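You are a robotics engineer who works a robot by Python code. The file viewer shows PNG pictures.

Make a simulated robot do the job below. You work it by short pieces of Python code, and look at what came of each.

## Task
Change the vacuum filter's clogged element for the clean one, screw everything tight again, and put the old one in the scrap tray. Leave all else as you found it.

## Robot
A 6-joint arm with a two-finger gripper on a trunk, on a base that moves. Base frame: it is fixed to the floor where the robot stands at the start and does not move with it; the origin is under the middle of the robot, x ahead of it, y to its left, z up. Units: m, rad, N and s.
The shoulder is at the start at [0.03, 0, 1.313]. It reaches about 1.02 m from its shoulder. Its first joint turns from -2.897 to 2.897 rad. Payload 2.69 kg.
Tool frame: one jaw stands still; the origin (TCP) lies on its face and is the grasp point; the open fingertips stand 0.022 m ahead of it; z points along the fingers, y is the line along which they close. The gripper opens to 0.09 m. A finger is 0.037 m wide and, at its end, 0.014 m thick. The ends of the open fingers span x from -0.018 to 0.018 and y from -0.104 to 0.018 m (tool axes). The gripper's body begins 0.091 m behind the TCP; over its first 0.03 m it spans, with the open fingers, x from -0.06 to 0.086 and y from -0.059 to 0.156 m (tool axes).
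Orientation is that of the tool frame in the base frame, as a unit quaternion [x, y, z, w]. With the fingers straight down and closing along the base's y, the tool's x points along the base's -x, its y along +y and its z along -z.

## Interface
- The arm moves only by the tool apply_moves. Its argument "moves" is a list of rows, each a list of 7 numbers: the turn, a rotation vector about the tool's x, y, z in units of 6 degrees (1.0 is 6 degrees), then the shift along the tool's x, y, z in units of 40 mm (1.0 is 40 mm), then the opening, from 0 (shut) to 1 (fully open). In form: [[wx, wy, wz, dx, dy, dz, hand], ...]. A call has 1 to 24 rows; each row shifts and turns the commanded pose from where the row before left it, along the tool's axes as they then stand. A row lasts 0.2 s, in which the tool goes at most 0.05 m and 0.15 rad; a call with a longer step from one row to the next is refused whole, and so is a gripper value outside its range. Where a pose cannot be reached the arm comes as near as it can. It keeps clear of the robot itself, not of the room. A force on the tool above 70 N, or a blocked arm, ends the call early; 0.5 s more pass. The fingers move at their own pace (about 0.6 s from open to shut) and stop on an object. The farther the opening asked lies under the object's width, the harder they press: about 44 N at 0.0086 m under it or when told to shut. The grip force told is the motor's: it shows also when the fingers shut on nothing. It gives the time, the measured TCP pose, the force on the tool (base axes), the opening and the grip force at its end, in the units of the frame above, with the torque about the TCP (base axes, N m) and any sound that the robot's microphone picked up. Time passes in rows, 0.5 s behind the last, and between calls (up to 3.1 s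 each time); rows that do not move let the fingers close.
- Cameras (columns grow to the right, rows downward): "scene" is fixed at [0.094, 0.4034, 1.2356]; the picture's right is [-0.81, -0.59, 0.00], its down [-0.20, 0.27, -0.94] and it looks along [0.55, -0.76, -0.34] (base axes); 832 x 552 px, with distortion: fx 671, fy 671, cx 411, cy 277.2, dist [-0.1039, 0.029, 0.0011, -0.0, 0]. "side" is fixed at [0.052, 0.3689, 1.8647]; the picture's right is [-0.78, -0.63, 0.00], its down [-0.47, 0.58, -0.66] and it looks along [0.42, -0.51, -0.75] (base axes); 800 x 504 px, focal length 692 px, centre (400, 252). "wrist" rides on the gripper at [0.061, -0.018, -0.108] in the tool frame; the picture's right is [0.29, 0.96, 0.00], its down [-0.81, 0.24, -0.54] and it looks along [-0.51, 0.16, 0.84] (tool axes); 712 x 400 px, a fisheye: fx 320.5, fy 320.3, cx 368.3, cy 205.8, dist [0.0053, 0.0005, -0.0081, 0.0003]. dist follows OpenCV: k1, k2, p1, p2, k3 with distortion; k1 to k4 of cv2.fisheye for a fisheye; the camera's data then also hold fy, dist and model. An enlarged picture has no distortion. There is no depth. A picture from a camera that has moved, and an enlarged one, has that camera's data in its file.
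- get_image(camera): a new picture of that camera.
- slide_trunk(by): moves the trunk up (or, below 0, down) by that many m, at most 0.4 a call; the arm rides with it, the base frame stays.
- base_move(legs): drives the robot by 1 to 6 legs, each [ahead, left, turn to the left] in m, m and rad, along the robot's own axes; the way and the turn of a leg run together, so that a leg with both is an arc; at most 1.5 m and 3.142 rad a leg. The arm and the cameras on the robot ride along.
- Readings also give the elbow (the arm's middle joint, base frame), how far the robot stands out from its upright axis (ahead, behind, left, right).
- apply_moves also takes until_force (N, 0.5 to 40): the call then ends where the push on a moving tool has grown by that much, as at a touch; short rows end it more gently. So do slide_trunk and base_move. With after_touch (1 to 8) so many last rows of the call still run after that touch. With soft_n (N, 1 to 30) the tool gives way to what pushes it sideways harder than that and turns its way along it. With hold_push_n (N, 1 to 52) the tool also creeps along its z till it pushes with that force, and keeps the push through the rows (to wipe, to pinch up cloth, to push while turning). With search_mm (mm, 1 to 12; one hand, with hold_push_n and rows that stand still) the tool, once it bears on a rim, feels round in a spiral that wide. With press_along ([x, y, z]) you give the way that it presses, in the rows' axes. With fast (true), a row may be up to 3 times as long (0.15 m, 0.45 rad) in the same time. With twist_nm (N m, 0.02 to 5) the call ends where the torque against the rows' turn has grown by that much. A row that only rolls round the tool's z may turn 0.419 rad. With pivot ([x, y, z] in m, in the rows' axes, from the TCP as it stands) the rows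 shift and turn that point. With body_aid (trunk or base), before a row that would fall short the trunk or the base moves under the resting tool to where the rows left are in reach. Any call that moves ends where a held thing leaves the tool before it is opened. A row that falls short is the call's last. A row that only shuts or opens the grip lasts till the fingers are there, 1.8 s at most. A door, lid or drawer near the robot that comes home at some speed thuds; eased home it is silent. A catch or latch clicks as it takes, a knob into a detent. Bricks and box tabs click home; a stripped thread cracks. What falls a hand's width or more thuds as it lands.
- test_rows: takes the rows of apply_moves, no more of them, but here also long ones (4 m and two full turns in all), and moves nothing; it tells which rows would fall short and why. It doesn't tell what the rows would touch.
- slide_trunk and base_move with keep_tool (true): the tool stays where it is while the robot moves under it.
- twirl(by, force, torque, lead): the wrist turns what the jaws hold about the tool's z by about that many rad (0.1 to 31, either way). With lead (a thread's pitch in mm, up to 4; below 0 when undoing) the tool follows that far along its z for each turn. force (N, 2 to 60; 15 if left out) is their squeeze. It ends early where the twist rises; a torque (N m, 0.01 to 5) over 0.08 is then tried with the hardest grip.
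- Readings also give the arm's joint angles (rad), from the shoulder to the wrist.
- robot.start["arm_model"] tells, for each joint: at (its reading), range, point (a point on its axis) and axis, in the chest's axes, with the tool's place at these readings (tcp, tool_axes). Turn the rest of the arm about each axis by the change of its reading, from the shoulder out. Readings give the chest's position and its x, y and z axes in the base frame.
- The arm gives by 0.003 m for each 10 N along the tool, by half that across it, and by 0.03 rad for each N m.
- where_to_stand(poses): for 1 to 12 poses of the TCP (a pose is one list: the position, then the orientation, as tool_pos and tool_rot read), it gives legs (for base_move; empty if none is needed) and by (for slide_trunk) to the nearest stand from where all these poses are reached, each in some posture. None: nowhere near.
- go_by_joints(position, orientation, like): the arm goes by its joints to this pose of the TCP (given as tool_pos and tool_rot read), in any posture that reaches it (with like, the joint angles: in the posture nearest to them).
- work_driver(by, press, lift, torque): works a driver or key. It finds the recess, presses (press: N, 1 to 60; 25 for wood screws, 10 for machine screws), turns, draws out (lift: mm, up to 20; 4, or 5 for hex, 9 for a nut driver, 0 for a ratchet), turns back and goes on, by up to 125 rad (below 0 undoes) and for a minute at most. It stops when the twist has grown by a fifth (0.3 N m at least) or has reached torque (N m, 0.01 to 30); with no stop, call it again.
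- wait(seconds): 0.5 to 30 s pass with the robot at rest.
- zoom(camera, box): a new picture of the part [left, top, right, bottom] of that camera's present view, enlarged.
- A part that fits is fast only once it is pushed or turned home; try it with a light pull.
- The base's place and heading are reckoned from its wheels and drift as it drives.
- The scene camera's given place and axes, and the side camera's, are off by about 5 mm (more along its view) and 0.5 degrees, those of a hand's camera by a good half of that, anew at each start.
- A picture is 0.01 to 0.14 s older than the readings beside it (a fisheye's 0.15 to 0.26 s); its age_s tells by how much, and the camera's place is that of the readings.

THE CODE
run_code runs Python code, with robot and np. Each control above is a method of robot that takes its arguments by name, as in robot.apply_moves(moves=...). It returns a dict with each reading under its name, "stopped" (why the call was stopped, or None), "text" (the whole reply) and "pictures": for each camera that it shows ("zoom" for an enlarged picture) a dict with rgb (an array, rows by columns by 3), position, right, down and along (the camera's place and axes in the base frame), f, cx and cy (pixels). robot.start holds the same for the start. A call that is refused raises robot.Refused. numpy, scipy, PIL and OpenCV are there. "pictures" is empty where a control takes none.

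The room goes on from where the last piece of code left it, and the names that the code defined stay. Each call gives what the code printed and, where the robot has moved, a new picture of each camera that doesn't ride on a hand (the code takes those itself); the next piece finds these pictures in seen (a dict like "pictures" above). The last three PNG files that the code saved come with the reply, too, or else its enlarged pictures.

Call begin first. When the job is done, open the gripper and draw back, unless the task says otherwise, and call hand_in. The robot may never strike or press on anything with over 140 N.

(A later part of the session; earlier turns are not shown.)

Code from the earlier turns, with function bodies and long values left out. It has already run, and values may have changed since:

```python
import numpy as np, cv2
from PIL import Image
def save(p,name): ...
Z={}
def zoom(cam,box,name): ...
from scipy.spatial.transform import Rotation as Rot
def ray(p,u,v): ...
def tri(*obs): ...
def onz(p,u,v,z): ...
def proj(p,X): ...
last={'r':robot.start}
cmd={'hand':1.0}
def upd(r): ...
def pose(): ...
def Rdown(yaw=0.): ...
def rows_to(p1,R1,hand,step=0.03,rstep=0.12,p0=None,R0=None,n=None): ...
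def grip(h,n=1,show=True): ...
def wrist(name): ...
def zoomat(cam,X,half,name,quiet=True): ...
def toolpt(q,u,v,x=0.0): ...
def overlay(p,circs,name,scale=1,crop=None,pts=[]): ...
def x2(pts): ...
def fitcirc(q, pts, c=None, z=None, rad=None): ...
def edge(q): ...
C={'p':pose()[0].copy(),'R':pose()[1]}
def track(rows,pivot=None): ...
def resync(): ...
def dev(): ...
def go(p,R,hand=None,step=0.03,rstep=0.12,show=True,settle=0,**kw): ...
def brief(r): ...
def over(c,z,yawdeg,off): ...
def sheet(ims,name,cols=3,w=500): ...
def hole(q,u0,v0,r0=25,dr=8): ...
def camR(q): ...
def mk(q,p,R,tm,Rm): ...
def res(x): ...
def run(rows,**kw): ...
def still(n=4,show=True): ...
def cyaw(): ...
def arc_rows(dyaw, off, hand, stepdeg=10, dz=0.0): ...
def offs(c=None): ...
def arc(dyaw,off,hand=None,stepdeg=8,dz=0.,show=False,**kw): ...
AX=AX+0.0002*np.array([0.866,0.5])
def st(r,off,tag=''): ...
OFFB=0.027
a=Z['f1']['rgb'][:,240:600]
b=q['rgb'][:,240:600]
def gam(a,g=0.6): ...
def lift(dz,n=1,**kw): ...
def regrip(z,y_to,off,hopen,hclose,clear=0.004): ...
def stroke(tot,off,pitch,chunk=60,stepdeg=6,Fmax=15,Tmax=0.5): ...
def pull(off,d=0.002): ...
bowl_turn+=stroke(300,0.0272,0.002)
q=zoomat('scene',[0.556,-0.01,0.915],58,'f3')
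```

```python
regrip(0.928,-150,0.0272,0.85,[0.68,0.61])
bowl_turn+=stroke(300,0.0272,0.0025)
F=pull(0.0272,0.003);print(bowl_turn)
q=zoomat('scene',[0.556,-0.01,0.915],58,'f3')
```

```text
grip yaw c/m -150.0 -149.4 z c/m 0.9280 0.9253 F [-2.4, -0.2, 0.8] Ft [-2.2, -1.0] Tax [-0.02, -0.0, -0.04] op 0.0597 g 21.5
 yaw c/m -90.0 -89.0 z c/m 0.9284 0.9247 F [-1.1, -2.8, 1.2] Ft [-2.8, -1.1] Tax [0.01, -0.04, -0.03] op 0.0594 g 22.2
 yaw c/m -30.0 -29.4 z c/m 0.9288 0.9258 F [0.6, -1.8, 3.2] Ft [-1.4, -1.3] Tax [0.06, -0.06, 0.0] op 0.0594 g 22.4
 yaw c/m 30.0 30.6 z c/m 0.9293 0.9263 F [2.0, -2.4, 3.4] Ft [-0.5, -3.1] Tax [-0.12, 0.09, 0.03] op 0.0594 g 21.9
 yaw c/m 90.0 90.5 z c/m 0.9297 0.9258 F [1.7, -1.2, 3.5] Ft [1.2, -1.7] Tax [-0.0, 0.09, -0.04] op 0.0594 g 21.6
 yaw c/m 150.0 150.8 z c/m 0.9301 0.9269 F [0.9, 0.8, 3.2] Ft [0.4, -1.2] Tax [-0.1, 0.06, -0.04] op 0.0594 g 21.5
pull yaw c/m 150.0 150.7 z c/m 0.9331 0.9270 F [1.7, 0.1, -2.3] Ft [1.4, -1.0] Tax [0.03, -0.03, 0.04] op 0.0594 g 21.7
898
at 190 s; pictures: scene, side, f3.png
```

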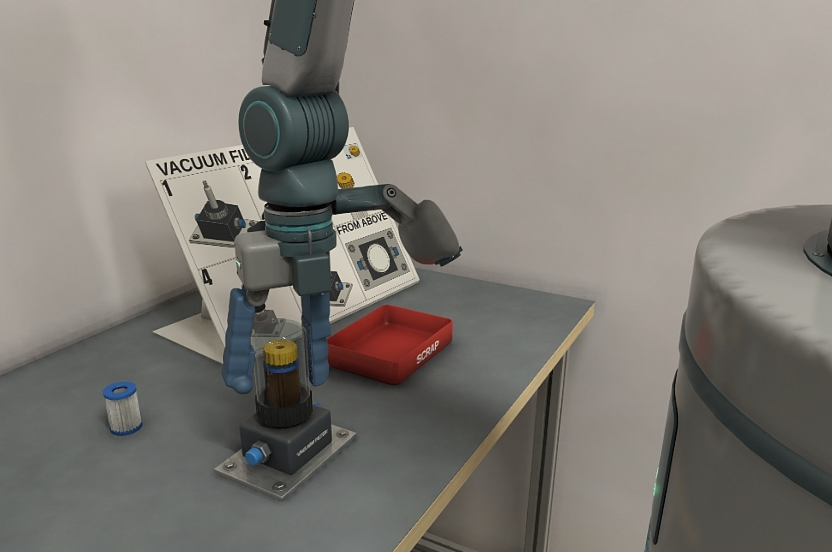

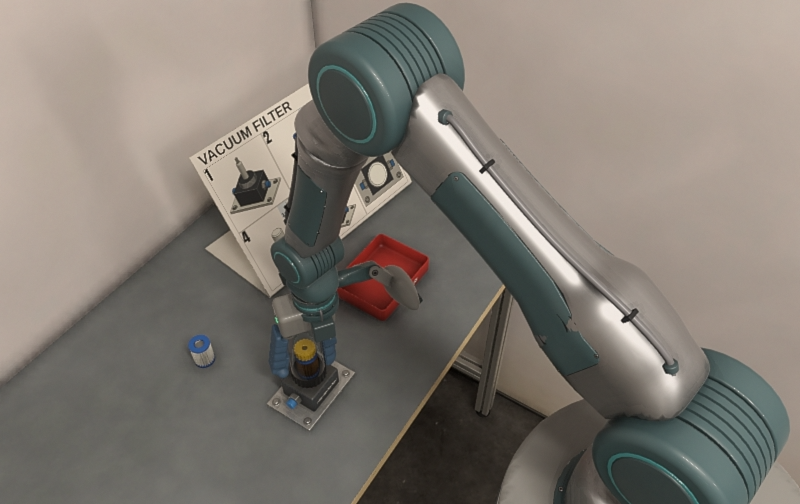

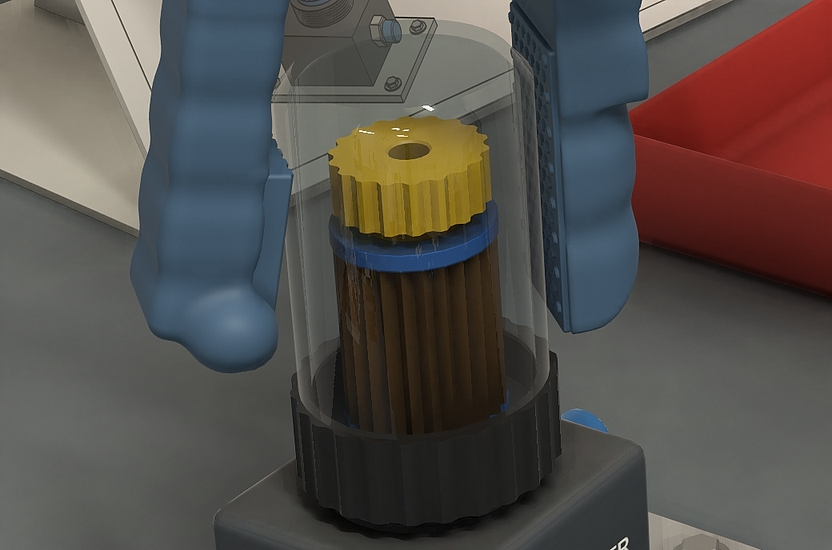

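```python
C['p'][2]=0.9277
for i in range(2):
    lift(0.001,1);F,_=st(still(4,show=False),0.0272,'pull')
q=zoomat('scene',[0.556,-0.01,0.915],58,'f3')
```

```text
pull yaw c/m 150.0 150.5 z c/m 0.9287 0.9270 F [1.7, 0.3, -5.2] Ft [1.3, -1.1] Tax [0.09, -0.11, 0.02] op 0.0594 g 21.8
pull yaw c/m 150.0 150.5 z c/m 0.9297 0.9270 F [2.1, -0.0, -8.7] Ft [1.8, -1.0] Tax [0.16, -0.14, 0.04] op 0.0594 g 21.5
at 192 s; pictures: scene, side, f3.png
```

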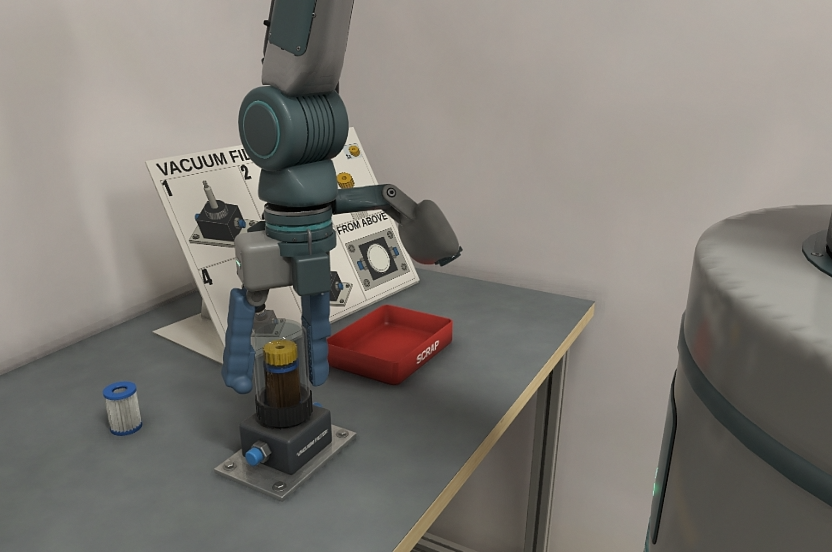

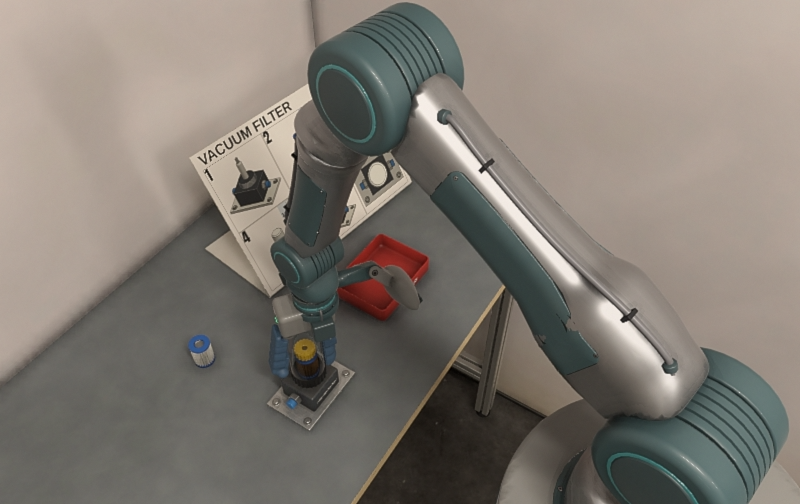

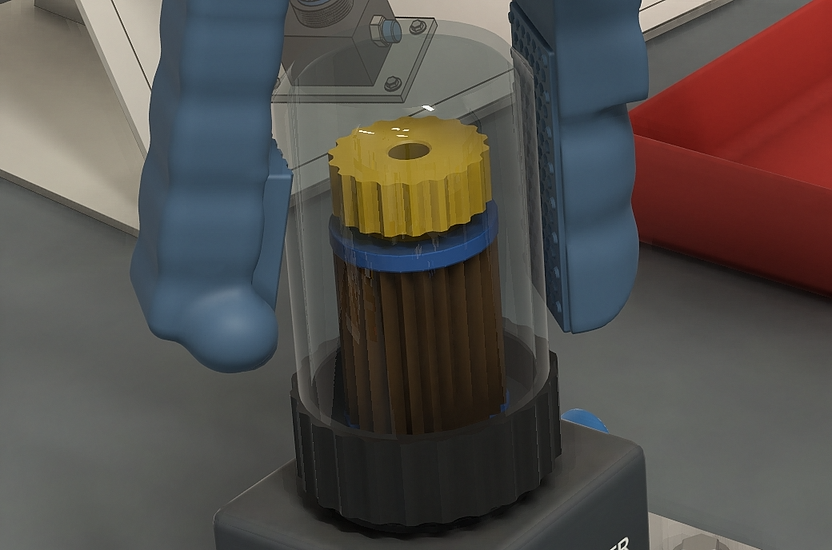

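```python
lift(-0.0025,1);st(still(4,show=False),0.0272)
run([[0,0,0,0,0,0,0.85]]);st(still(3,show=False),0.0272)
go(*over(AX,C['p'][2],150,0.0322),show=False,step=0.002);st(still(3,show=False),0.0322)
for k in range(3):
    r=run(arc_rows(-50,0.0322,0.85,stepdeg=2.5,dz=0.0012)+[[0,0,0,0,0,0,0.85]]*3,pivot=[0,-0.0322,0]);st(r,0.0322,'tiny');print(dev(),r['chest position'])
for k in range(3):
    r=run(arc_rows(-50,0.0322,0.85,stepdeg=8,dz=-0.0012)+[[0,0,0,0,0,0,0.85]]*3,pivot=[0,-0.0322,0]);st(r,0.0322,'bigger');print(dev(),r['chest position'])
```

```text
yaw c/m 150.0 150.5 z c/m 0.9272 0.9270 F [1.4, -0.0, -2.9] Ft [1.3, -0.7] Tax [0.02, -0.1, 0.03] op 0.0594 g 21.6
 yaw c/m 150.0 150.5 z c/m 0.9272 0.9270 F [-0.9, -0.5, 0.7] Ft [-0.5, 0.9] Tax [0.03, -0.05, -0.01] op 0.0764 g 0.0
 yaw c/m 150.0 150.5 z c/m 0.9272 0.9281 F [0.2, 0.4, 0.3] Ft [0.0, -0.4] Tax [0.04, 0.04, -0.02] op 0.0764 g 0.0
tiny yaw c/m 100.0 100.7 z c/m 0.9284 0.9291 F [-0.3, 0.0, -0.1] Ft [-0.1, 0.3] Tax [-0.02, 0.03, -0.01] op 0.0764 g 0.0
(array([-0.1,  0.4,  0.7]), array([0.16, 0.01, 0.71])) [0.0039, 0.0001, 1.3124]
tiny yaw c/m 50.0 50.3 z c/m 0.9296 0.9325 F [0.1, -0.1, -0.4] Ft [-0.0, -0.1] Tax [-0.01, -0.04, 0.02] op 0.0764 g 0.2
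(array([-0. , -0.3,  2.9]), array([0.21, 0.1 , 0.31])) [0.004, 0.0003, 1.3124]
tiny yaw c/m -0.0 0.6 z c/m 0.9308 0.9331 F [-0.2, -0.0, 0.1] Ft [0.2, -0.0] Tax [-0.01, -0.03, 0.02] op 0.0764 g 0.0
(array([-0.1, -0.5,  2.3]), array([0.34, 0.11, 0.57])) [0.0041, 0.0004, 1.3125]
bigger yaw c/m -50.0 -49.4 z c/m 0.9296 0.9322 F [0.2, -0.1, 0.1] Ft [-0.1, 0.1] Tax [0.0, -0.02, 0.01] op 0.0764 g 0.0
(array([-1. ,  1.5,  2.6]), array([0.41, 0.06, 0.56])) [0.0042, 0.0003, 1.3124]
bigger yaw c/m -100.0 -99.4 z c/m 0.9284 0.9299 F [0.1, -0.4, 0.2] Ft [-0.3, 0.1] Tax [-0.0, -0.01, -0.01] op 0.0764 g 0.0
(array([0.4, 0.2, 1.5]), array([0.26, 0.22, 0.59])) [0.0046, -0.0006, 1.3126]
bigger yaw c/m -150.0 -149.6 z c/m 0.9272 0.9280 F [-0.0, 0.1, 0.2] Ft [0.0, -0.1] Tax [0.0, 0.01, 0.0] op 0.0764 g 0.1
(array([1.9, 1.1, 0.8]), array([ 0.17, -0.19,  0.38])) [0.0044, -0.0008, 1.3126]
at 217 s; pictures: scene, side
```

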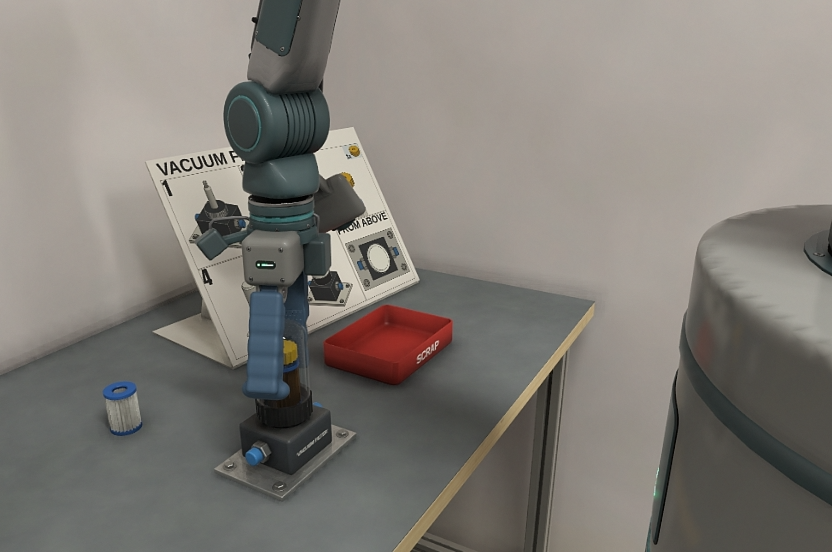

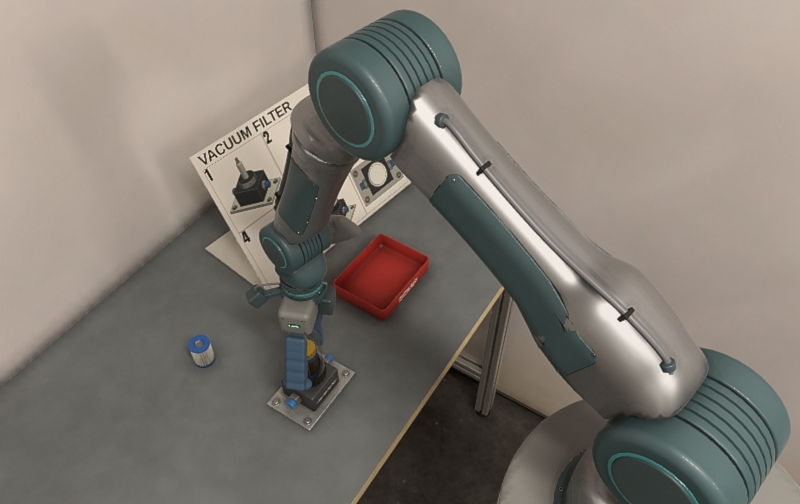

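```python
def blend(a=0.3):
    p,R=pose();C['p']=C['p']+a*(p-C['p']);C['R']=Rot.from_rotvec(a*(R*C['R'].inv()).as_rotvec())*C['R']
C['p']=C['p']+np.array([0.0002,0.0003,0.0015]);C['R']=Rot.from_rotvec(np.radians([0.2,0.05,0.5]))*C['R']
go(*over(AX,0.929,-150,0.0272),show=False,step=0.002,settle=2)
for h in [0.68,0.61]: run([[0,0,0,0,0,0,h]])
st(still(4,show=False),0.0272,'grip')
lift(0.0015);st(still(4,show=False),0.0272,'pre')
for i in range(10):
    r=run(arc_rows(30,0.0272,0.61,stepdeg=6)+[[0,0,0,0,0,-0.0003/0.04,0.61]]+[[0,0,0,0,0,0,0.61]]*4,pivot=[0,-0.0272,0]);bowl_turn+=30
    F,Ta=st(r,0.0272,str(bowl_turn))
    if r['stopped'] or np.linalg.norm(F)>15: break
q=zoomat('scene',[0.556,-0.01,0.915],58,'f3')
```

```text
grip yaw c/m -150.0 -150.1 z c/m 0.9290 0.9290 F [-1.4, 2.6, 1.0] Ft [0.1, -2.9] Tax [0.03, -0.05, -0.03] op 0.0591 g 21.8
pre yaw c/m -150.0 -150.1 z c/m 0.9305 0.9290 F [-0.7, 2.4, -1.6] Ft [0.6, -2.5] Tax [0.06, -0.03, 0.02] op 0.0591 g 21.7
928 yaw c/m -120.0 -119.6 z c/m 0.9308 0.9305 F [-3.0, 0.2, -1.4] Ft [-1.4, -2.7] Tax [0.04, -0.05, -0.03] op 0.0591 g 21.5
958 yaw c/m -90.0 -89.8 z c/m 0.9311 0.9313 F [-1.5, -2.8, -1.9] Ft [-2.8, -1.5] Tax [0.02, 0.04, -0.08] op 0.0591 g 20.9
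988 yaw c/m -60.0 -59.9 z c/m 0.9314 0.9309 F [0.2, -2.5, -5.1] Ft [-2.3, -1.1] Tax [-0.05, 0.06, -0.01] op 0.0591 g 20.9
1018 yaw c/m -30.0 -29.8 z c/m 0.9317 0.9309 F [1.8, -3.1, -5.5] Ft [-3.1, -1.8] Tax [0.09, 0.22, -0.01] op 0.0591 g 21.3
1048 yaw c/m -0.0 0.2 z c/m 0.9320 0.9309 F [2.3, -1.0, -5.7] Ft [-2.3, -1.1] Tax [0.11, 0.15, 0.04] op 0.0591 g 20.9
1078 yaw c/m 30.0 30.3 z c/m 0.9323 0.9315 F [4.6, -0.4, -5.9] Ft [-3.8, -2.7] Tax [0.08, -0.0, 0.02] op 0.0591 g 21.5
1108 yaw c/m 60.0 60.0 z c/m 0.9326 0.9328 F [1.5, 0.1, -0.5] Ft [-0.8, -1.2] Tax [-0.02, -0.03, -0.04] op 0.0591 g 20.8
1138 yaw c/m 90.0 89.8 z c/m 0.9329 0.9339 F [-0.1, 0.2, -0.5] Ft [-0.2, 0.1] Tax [-0.01, -0.01, -0.01] op 0.0591 g 21.3
1168 yaw c/m 120.0 119.8 z c/m 0.9332 0.9336 F [0.2, 0.3, -1.1] Ft [-0.2, -0.3] Tax [0.02, -0.01, 0.02] op 0.0591 g 20.7
1198 yaw c/m 150.0 149.9 z c/m 0.9335 0.9334 F [0.0, -0.1, -0.8] Ft [0.1, 0.1] Tax [0.02, -0.01, 0.0] op 0.0591 g 21.3
at 243 s; pictures: scene, side, f3.png
```

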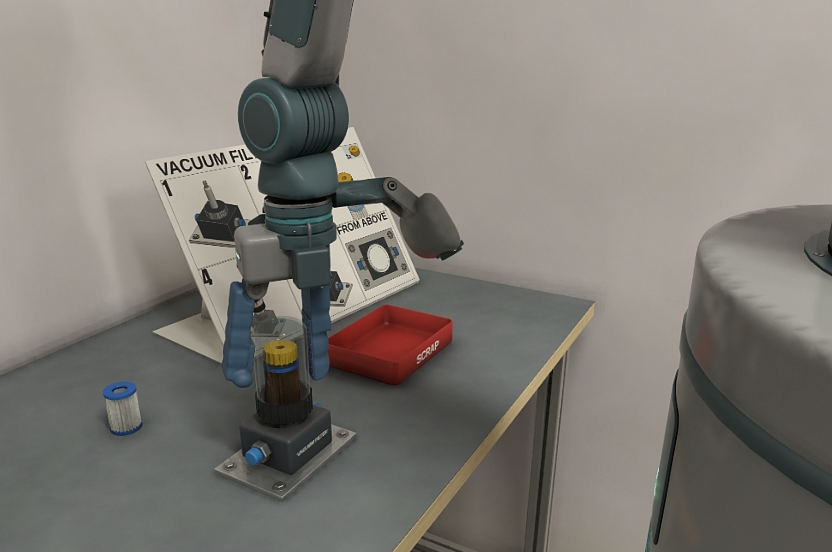

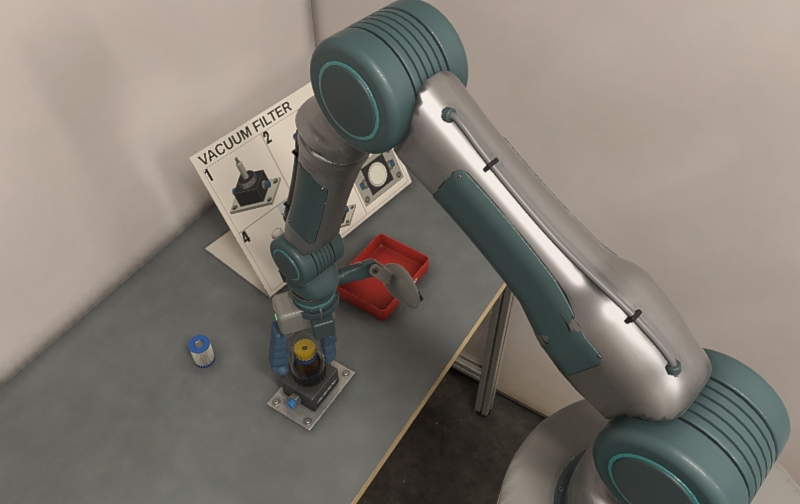

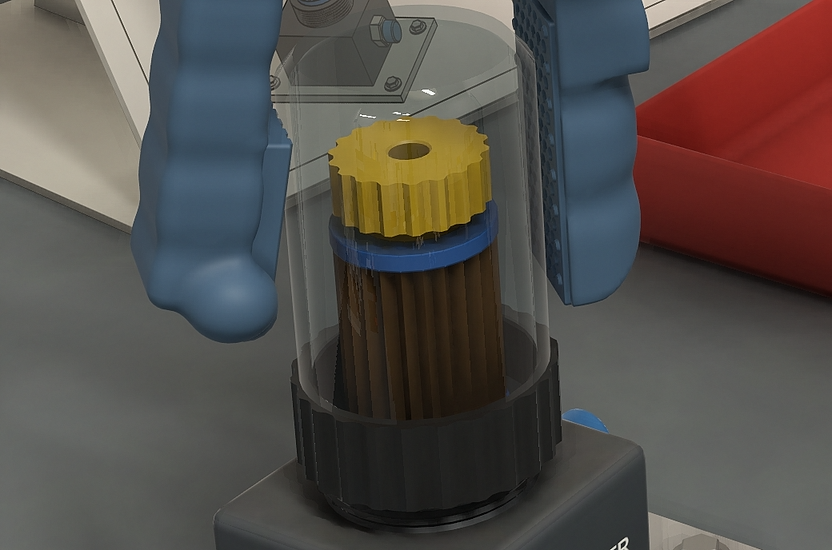

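```python
wrist('wb0')
r=go(C['p']+[0,0,0.02],C['R'],step=0.003,until_force=4)
if not r['stopped']:
    r=go(C['p']+[0,0,0.09],C['R'],step=0.005,until_force=4)
still(4)
q=zoomat('scene',[0.556,-0.01,0.95],110,'f3')
wrist('wb1')
```

```text
pos [0.5427, -0.0328, 0.9516] ypr [149.87, 0.09, 0.33] F [0.4, -0.2, 0.7] T [-0.06, 0.01, 0.01] open 0.056 g 7.3 stop stopped in row 7: the force on the tool changed by as much as was asked; the commanded pose now lies on the row's line, as far along as the tool got t 245.0
   | stopped in row 7: the force on the tool changed by as much as was asked; the commanded pose now lies on the row's line, as far along as the tool got
   dev [ 0.8  0.9 -0. ] [-0.33  0.09 -0.13]
pos [0.5427, -0.0328, 0.9516] ypr [149.87, 0.09, 0.33] F [1.71, 0.65, 0.68] T [-0.06, 0.05, 0.0] open 0.056 g 8.0 stop None t 245.9
   dev [ 0.8  0.9 -0. ] [-0.33  0.09 -0.13] Ftool [ 1.2 -1.4 -0.7]
at 246 s; pictures: scene, side, wb0.png, f3.png, wb1.png
```

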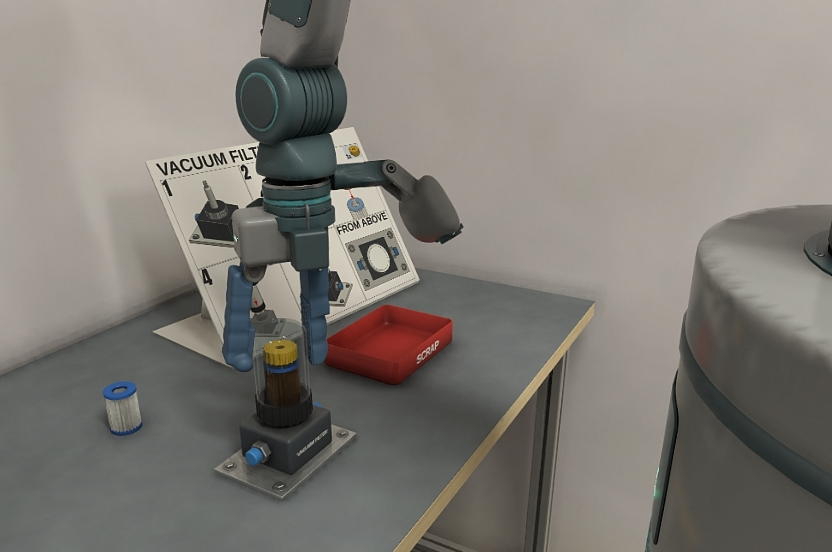

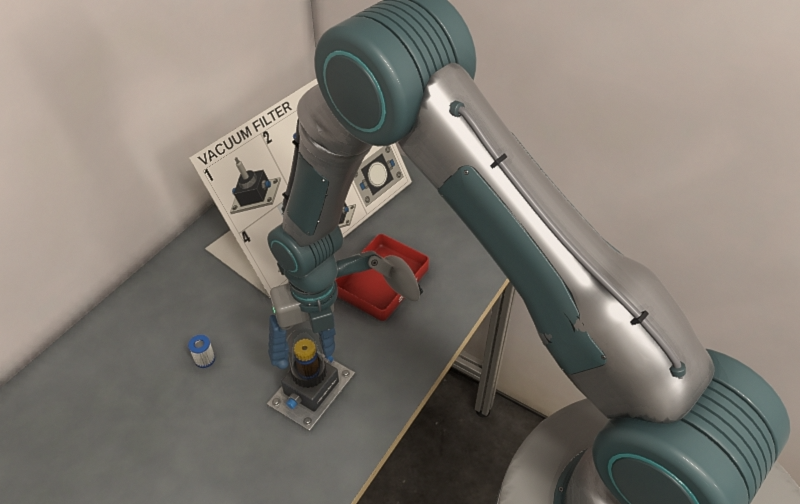

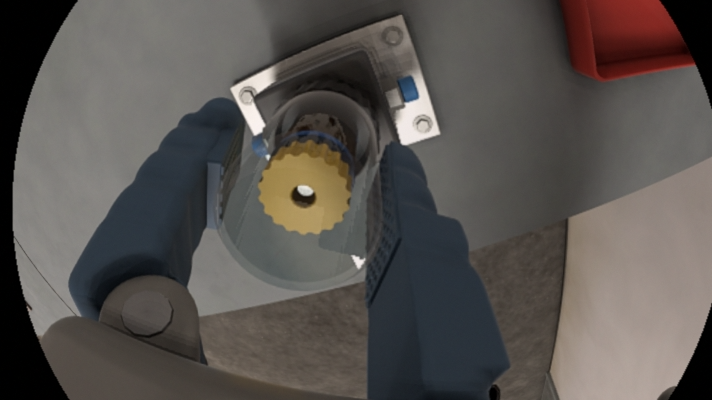

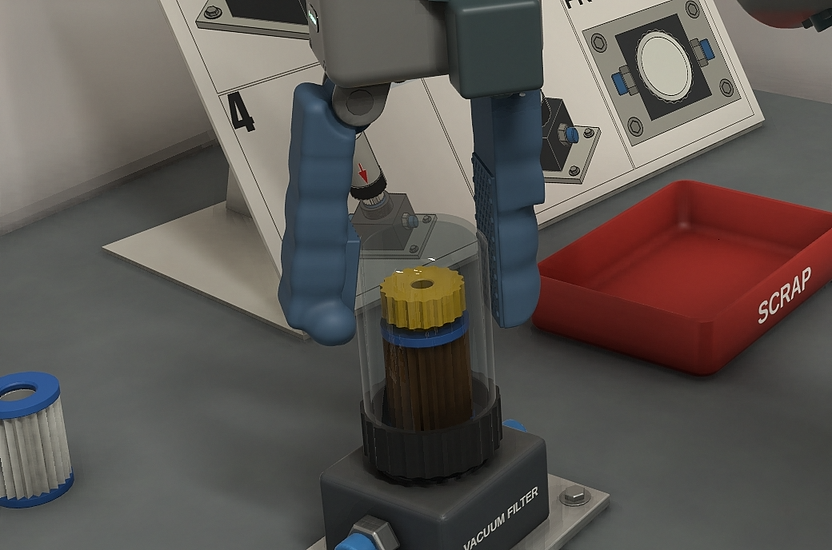

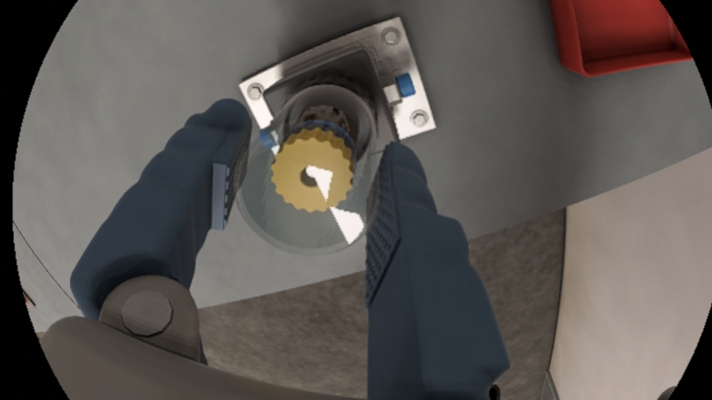

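```python
q=zoomat('scene',[0.556,-0.01,0.925],66,'f4')
print(last['r']['text'])
pts=[([0.5573,-0.0094,z],0.029) for z in (0.8654+0.006,0.8859+0.006)]
overlay(q,pts,'ov',scale=2,crop=(160,0,680,550))
```

```text
clock: 245.9
tool_pos: [0.5427, -0.0328, 0.9516]
tool_rot: [0.966, -0.26, 0.0, 0.003]
contact_force: [2.4, 1.0, 0.8]
mean force: [1.71, 0.65, 0.68]
ft_torque: [-0.06, 0.05, 0.0]
opening: 0.056
grasp_force: 8.0
joint angles: [0.061, 0.911, 0.0, 1.885, -0.016, 0.342, -2.66]
elbow: [0.3752, -0.0213, 1.525]
joints allow a turn about the tool's z of: [5.585, -0.349]
trunk travel left (down, up): [-0.381, 0.159]
robot x, y, heading: [-0.0033, 0.002, -0.001]
stands out: [0.626, 0.27, 0.27, 0.27]
chest position: [0.0059, 0.0002, 1.3117]
chest axes: [[1.0, 0.0, -0.0037], [0.0, 1.0, 0.0001], [0.0037, -0.0001, 1.0]]
at 246 s; pictures: f4.png, ov.png
```

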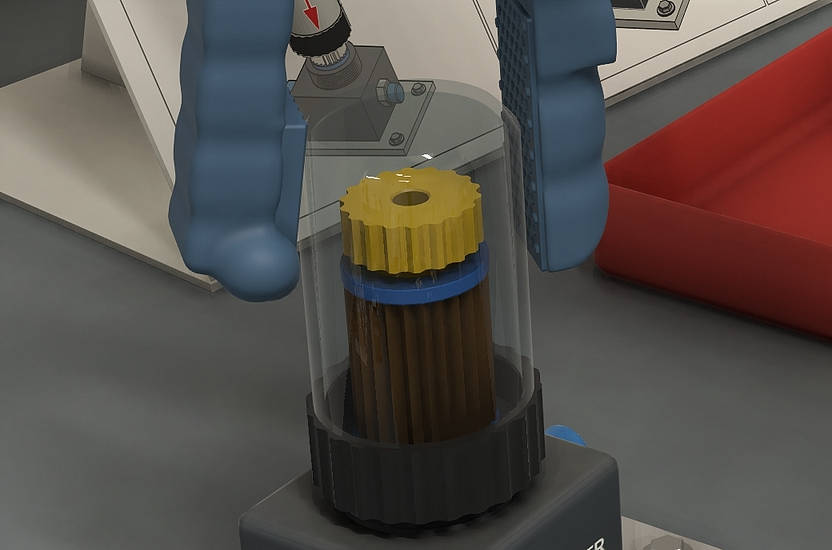

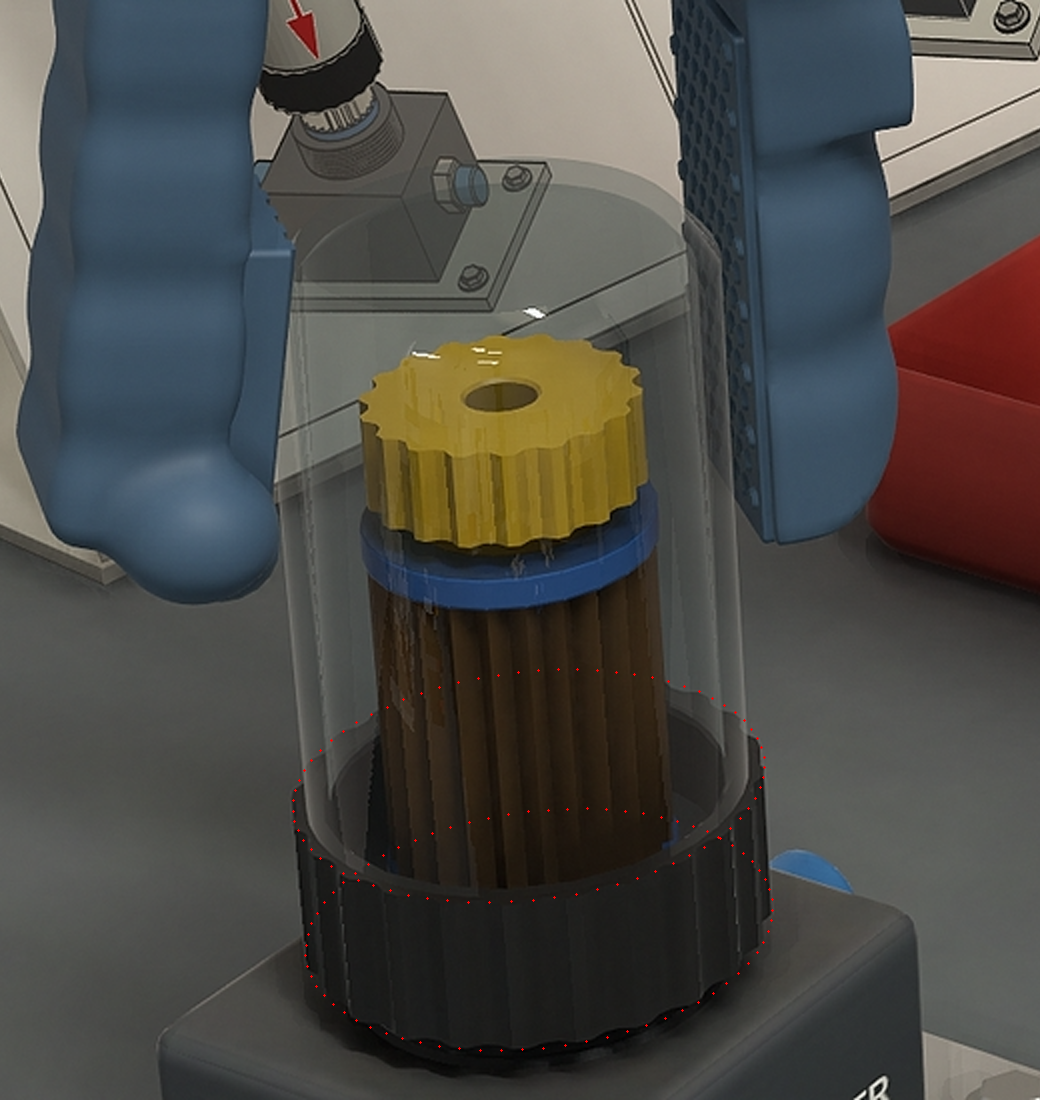

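```python
run([[0,0,0,0,0,0,0.72]]);blend(0.5)
go(*over(AX,0.945,150,0.0272),show=False,step=0.002,settle=3)
for h in [0.63,0.56,0.45]: run([[0,0,0,0,0,0,h]])
st(still(4,show=False),0.0272,'grip')
ims=[]
for i in range(6):
    r=lift(0.001);r=still(4,show=False);F,_=st(r,0.0272,'lift')
    ims.append(zoomat('scene',[0.556,-0.01,0.925],66,'f5')['rgb'][:,200:640])
    if F[2]<-8: break
sheet(ims,'sheet',cols=3,w=440)
```

```text
grip yaw c/m 150.0 150.5 z c/m 0.9450 0.9450 F [1.5, 4.1, 0.5] Ft [-0.7, -4.3] Tax [-0.02, -0.02, -0.03] op 0.057 g 42.5
lift yaw c/m 150.0 150.5 z c/m 0.9460 0.9450 F [1.7, 3.6, -2.0] Ft [-0.3, -4.0] Tax [0.05, 0.0, -0.06] op 0.057 g 42.2
lift yaw c/m 150.0 150.5 z c/m 0.9470 0.9460 F [1.5, 2.4, -1.6] Ft [0.1, -2.8] Tax [0.16, -0.07, -0.01] op 0.057 g 42.9
lift yaw c/m 150.0 150.3 z c/m 0.9480 0.9464 F [1.8, 2.2, -1.2] Ft [0.5, -2.8] Tax [0.11, -0.12, -0.03] op 0.057 g 42.7
lift yaw c/m 150.0 150.3 z c/m 0.9490 0.9481 F [1.3, 1.0, -1.2] Ft [0.6, -1.5] Tax [0.06, -0.1, 0.02] op 0.056 g 42.7
lift yaw c/m 150.0 150.3 z c/m 0.9500 0.9486 F [0.8, 1.3, -1.1] Ft [0.1, -1.5] Tax [0.1, -0.01, 0.0] op 0.056 g 42.4
lift yaw c/m 150.0 150.3 z c/m 0.9510 0.9487 F [0.3, 0.0, -0.5] Ft [0.3, -0.2] Tax [-0.02, 0.0, 0.01] op 0.056 g 43.3
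at 259 s; pictures: scene, side, f5.png, sheet.png
```

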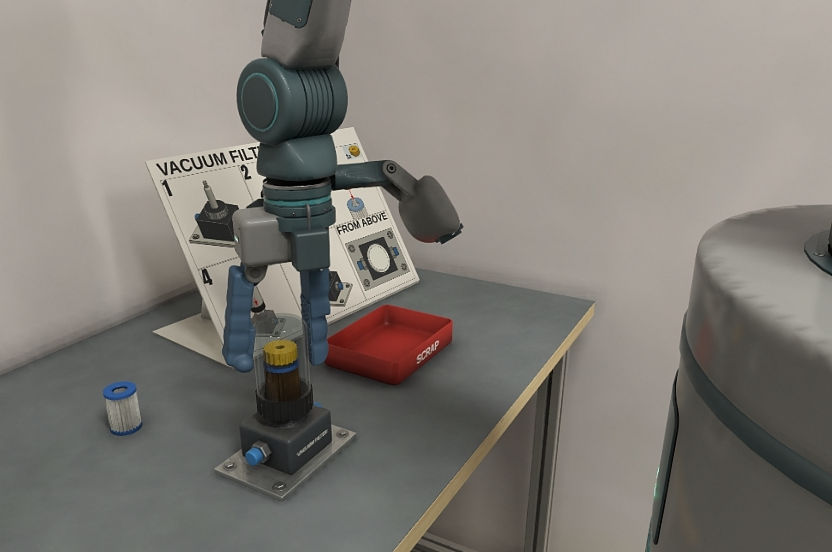

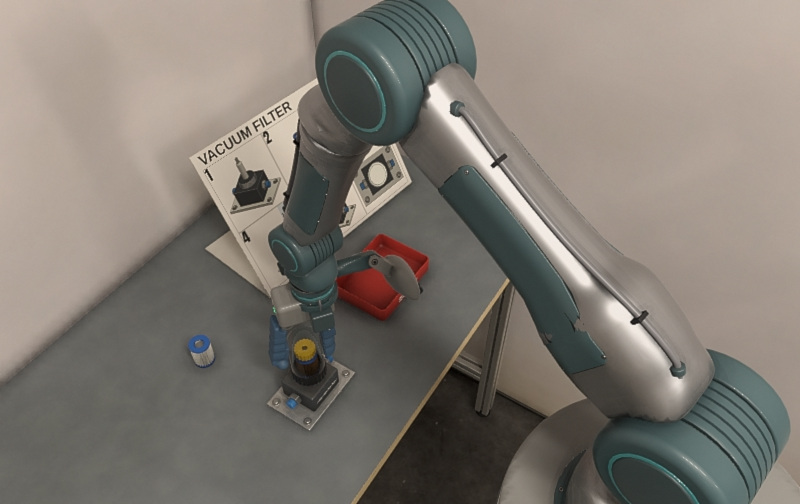

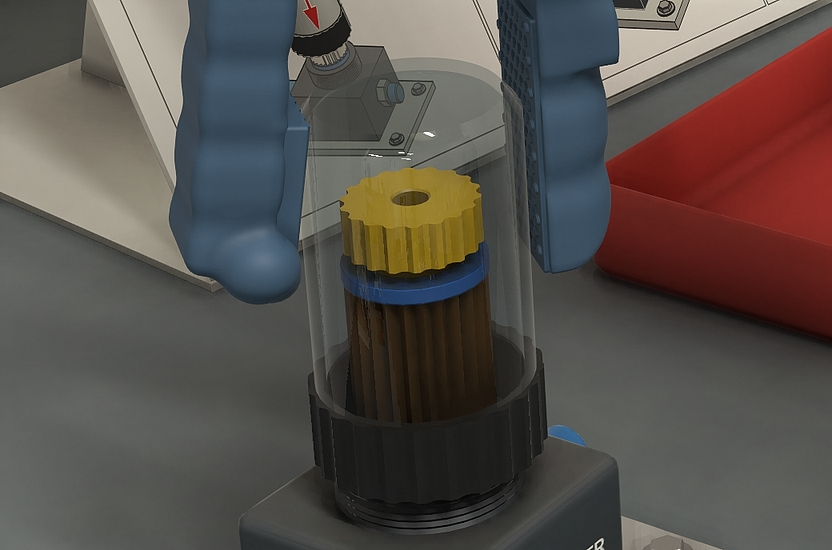

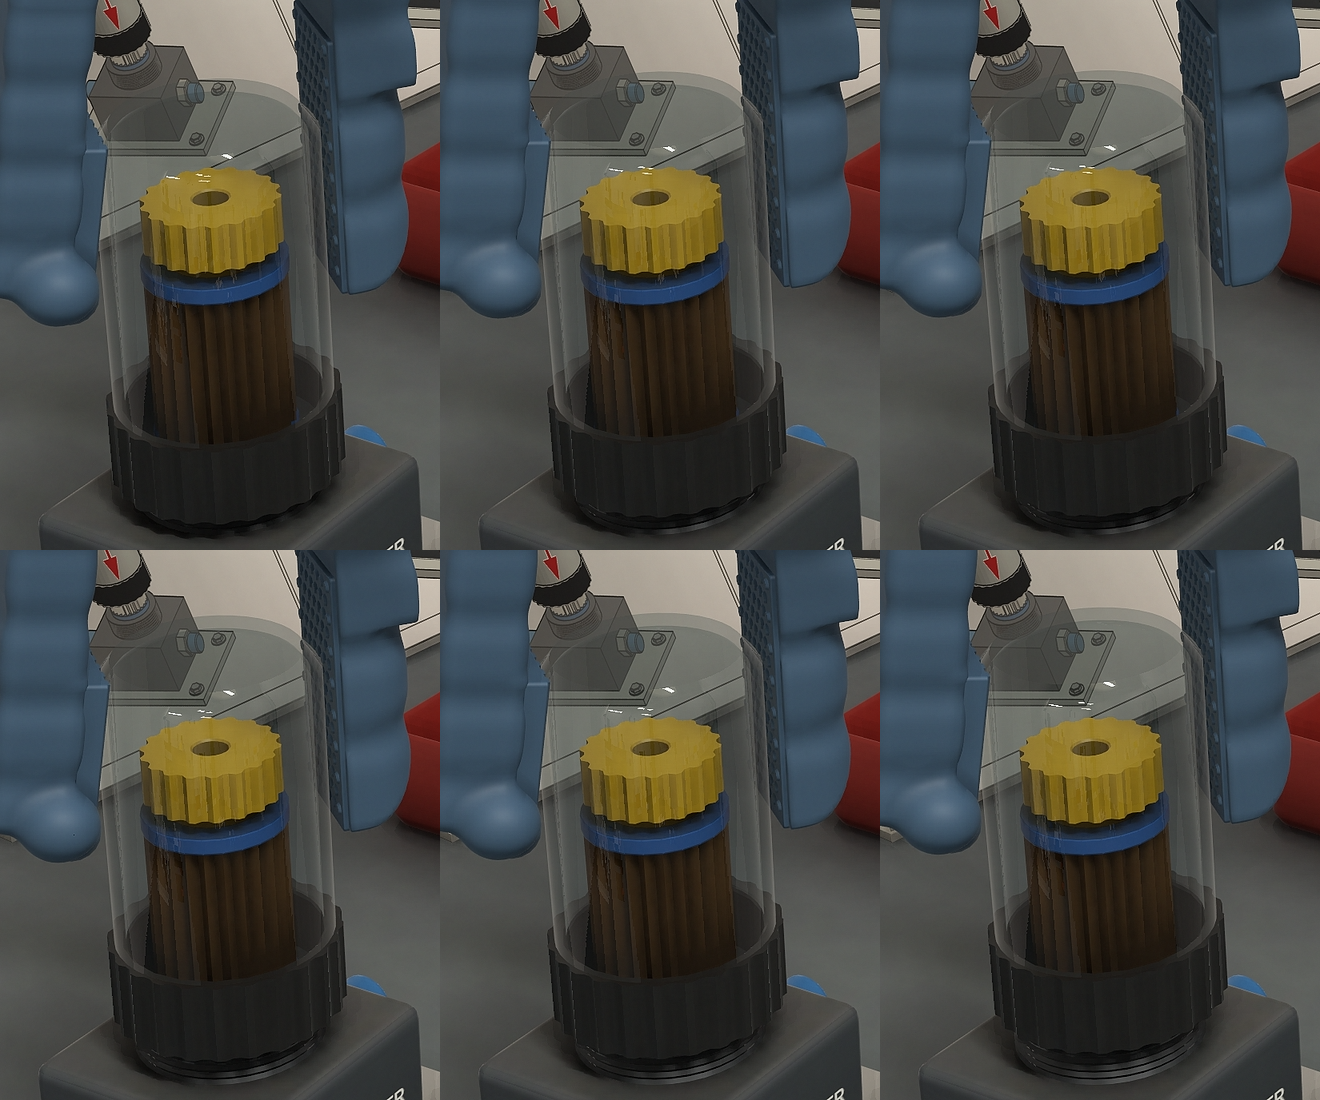

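```python
ims=[];wi=[]
for i in range(9):
    r=lift(0.002,2);r=still(3,show=False);F,_=st(r,0.0272,'lift')
    ims.append(zoomat('scene',[0.556,-0.01,0.935],75,'f5')['rgb'][:,200:640])
    wi.append(wrist('w')['rgb'][60:340,130:430])
    if F[2]<-6 or r['opening']<0.054: break
sheet(ims,'sheet',cols=5,w=330);sheet(wi,'sheet2',cols=5,w=300)
```

```text
lift yaw c/m 150.0 150.3 z c/m 0.9530 0.9521 F [0.5, 0.2, -0.4] Ft [0.3, -0.4] Tax [-0.02, -0.02, -0.01] op 0.056 g 42.5
lift yaw c/m 150.0 150.3 z c/m 0.9550 0.9537 F [-0.4, -0.1, -0.6] Ft [-0.3, 0.3] Tax [-0.02, 0.01, 0.02] op 0.056 g 42.3
lift yaw c/m 150.0 150.3 z c/m 0.9570 0.9550 F [0.2, 0.1, -1.0] Ft [0.1, -0.1] Tax [-0.02, 0.02, 0.0] op 0.056 g 42.6
lift yaw c/m 150.0 150.3 z c/m 0.9590 0.9569 F [-0.2, -0.2, -0.3] Ft [-0.0, 0.3] Tax [-0.05, -0.02, -0.04] op 0.056 g 43.2
lift yaw c/m 150.0 150.3 z c/m 0.9610 0.9597 F [-0.0, 0.2, -0.8] Ft [-0.1, -0.2] Tax [-0.02, -0.03, -0.0] op 0.056 g 42.4
lift yaw c/m 150.0 150.3 z c/m 0.9630 0.9607 F [-0.0, 0.3, -0.8] Ft [-0.2, -0.2] Tax [-0.0, 0.04, 0.02] op 0.056 g 42.5
lift yaw c/m 150.0 150.3 z c/m 0.9650 0.9623 F [-0.0, -0.1, -0.9] Ft [0.0, 0.1] Tax [0.03, -0.01, 0.01] op 0.056 g 42.4
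lift yaw c/m 150.0 150.3 z c/m 0.9670 0.9656 F [0.4, -0.1, -0.4] Ft [0.4, -0.1] Tax [0.01, 0.0, -0.01] op 0.056 g 42.9
lift yaw c/m 150.0 150.3 z c/m 0.9690 0.9687 F [-0.4, -0.0, -0.9] Ft [-0.3, 0.2] Tax [0.02, -0.02, 0.01] op 0.056 g 42.8
at 272 s; pictures: scene, side, w.png, sheet.png, sheet2.png
```

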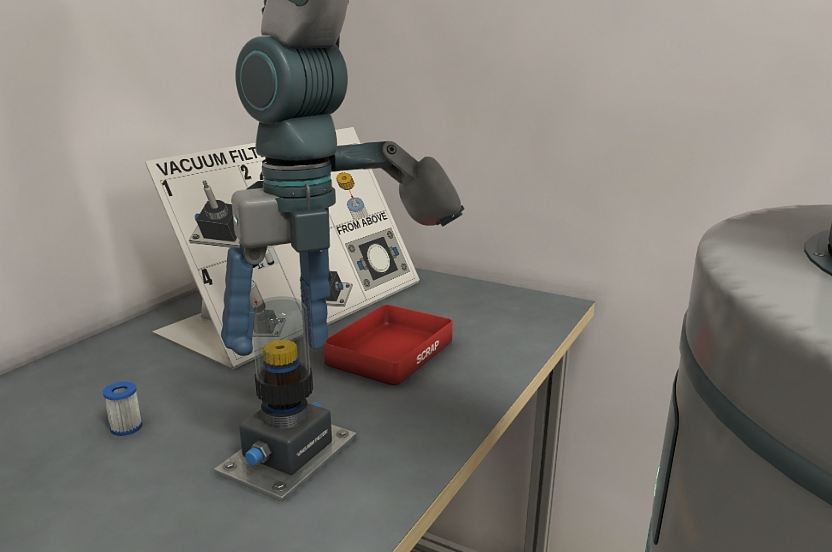

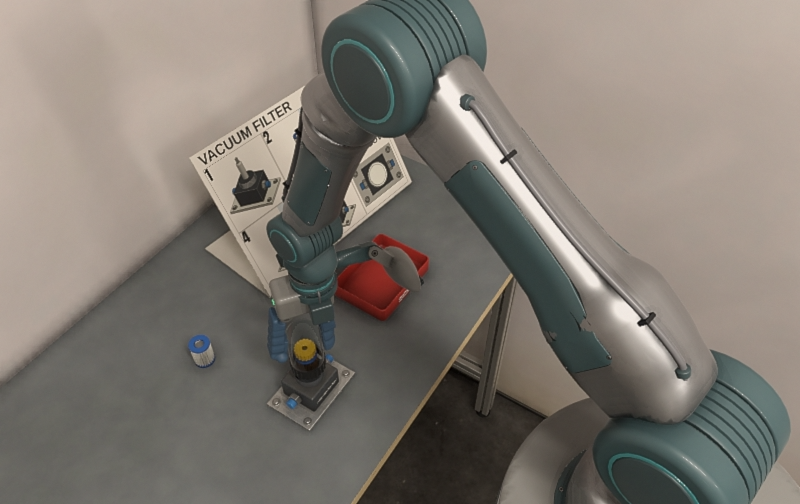

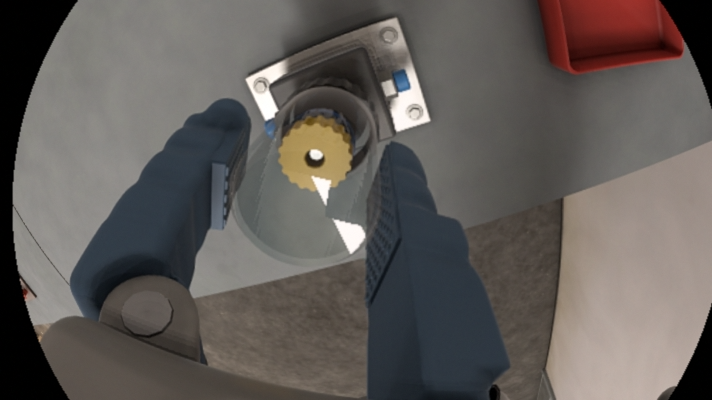

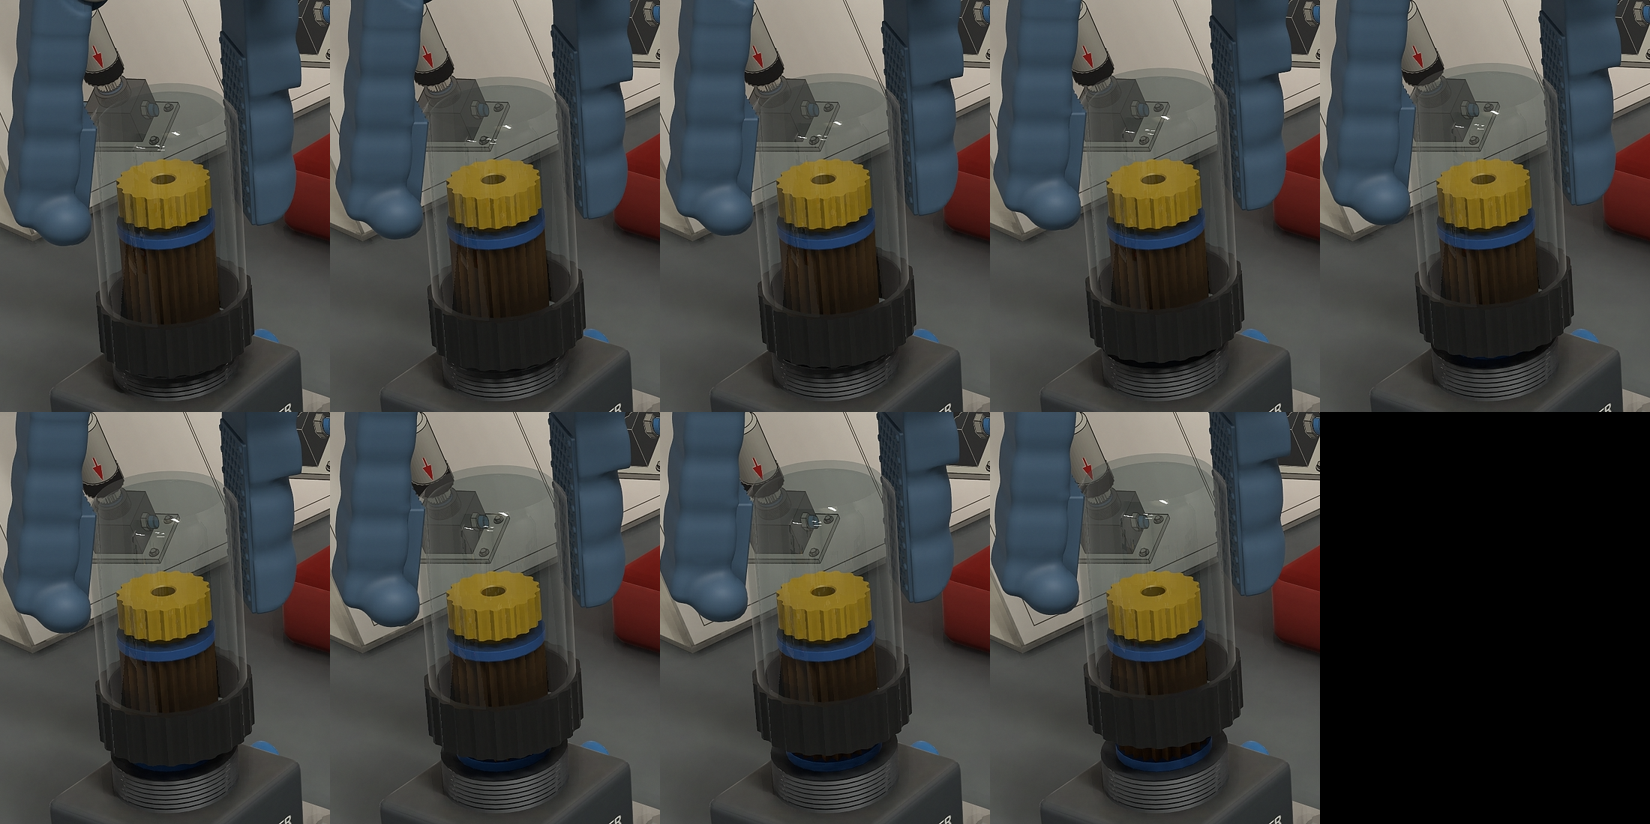

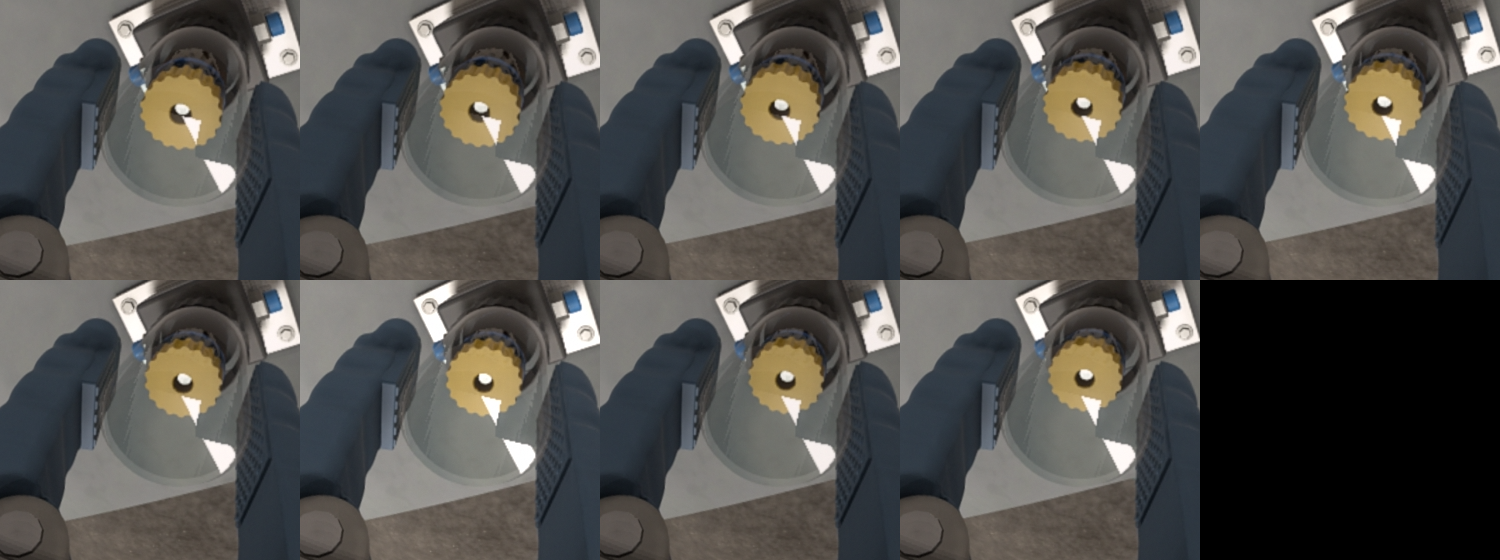

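```python
w0=wrist('w')['rgb'][60:340,130:430]
r=upd(robot.wait(seconds=5));st(r,0.0272)
w1=wrist('w')['rgb'][60:340,130:430]
wi=[w0,w1]
for i in range(4):
    r=lift(0.019,8);r=still(2,show=False);F,_=st(r,0.0272,'lift')
    wi.append(wrist('w')['rgb'][60:340,130:430])
    if F[2]<-4 or r['opening']<0.054: break
sheet(wi,'sheet2',cols=3,w=450)
q=zoomat('scene',[0.556,-0.01,0.97],120,'f5')
```

```text
yaw c/m 150.0 150.3 z c/m 0.9690 0.9687 F [-0.0, -0.1, -0.7] Ft [0.0, 0.1] Tax [-0.01, 0.01, -0.01] op 0.056 g 42.5
lift yaw c/m 150.0 150.3 z c/m 0.9880 0.9868 F [-0.1, 0.2, -0.4] Ft [-0.2, -0.1] Tax [-0.03, 0.01, 0.01] op 0.056 g 42.5
lift yaw c/m 150.0 150.3 z c/m 1.0070 1.0062 F [0.2, 0.3, -0.5] Ft [0.0, -0.4] Tax [-0.02, 0.02, 0.0] op 0.056 g 42.0
lift yaw c/m 150.0 150.3 z c/m 1.0260 1.0254 F [-0.3, 0.2, -0.6] Ft [-0.4, -0.1] Tax [0.02, 0.0, -0.02] op 0.056 g 42.8
lift yaw c/m 150.0 150.3 z c/m 1.0450 1.0449 F [0.0, 0.1, -0.5] Ft [-0.1, -0.1] Tax [-0.01, 0.04, -0.0] op 0.056 g 42.2
at 286 s; pictures: scene, side, w.png, sheet2.png, f5.png
```

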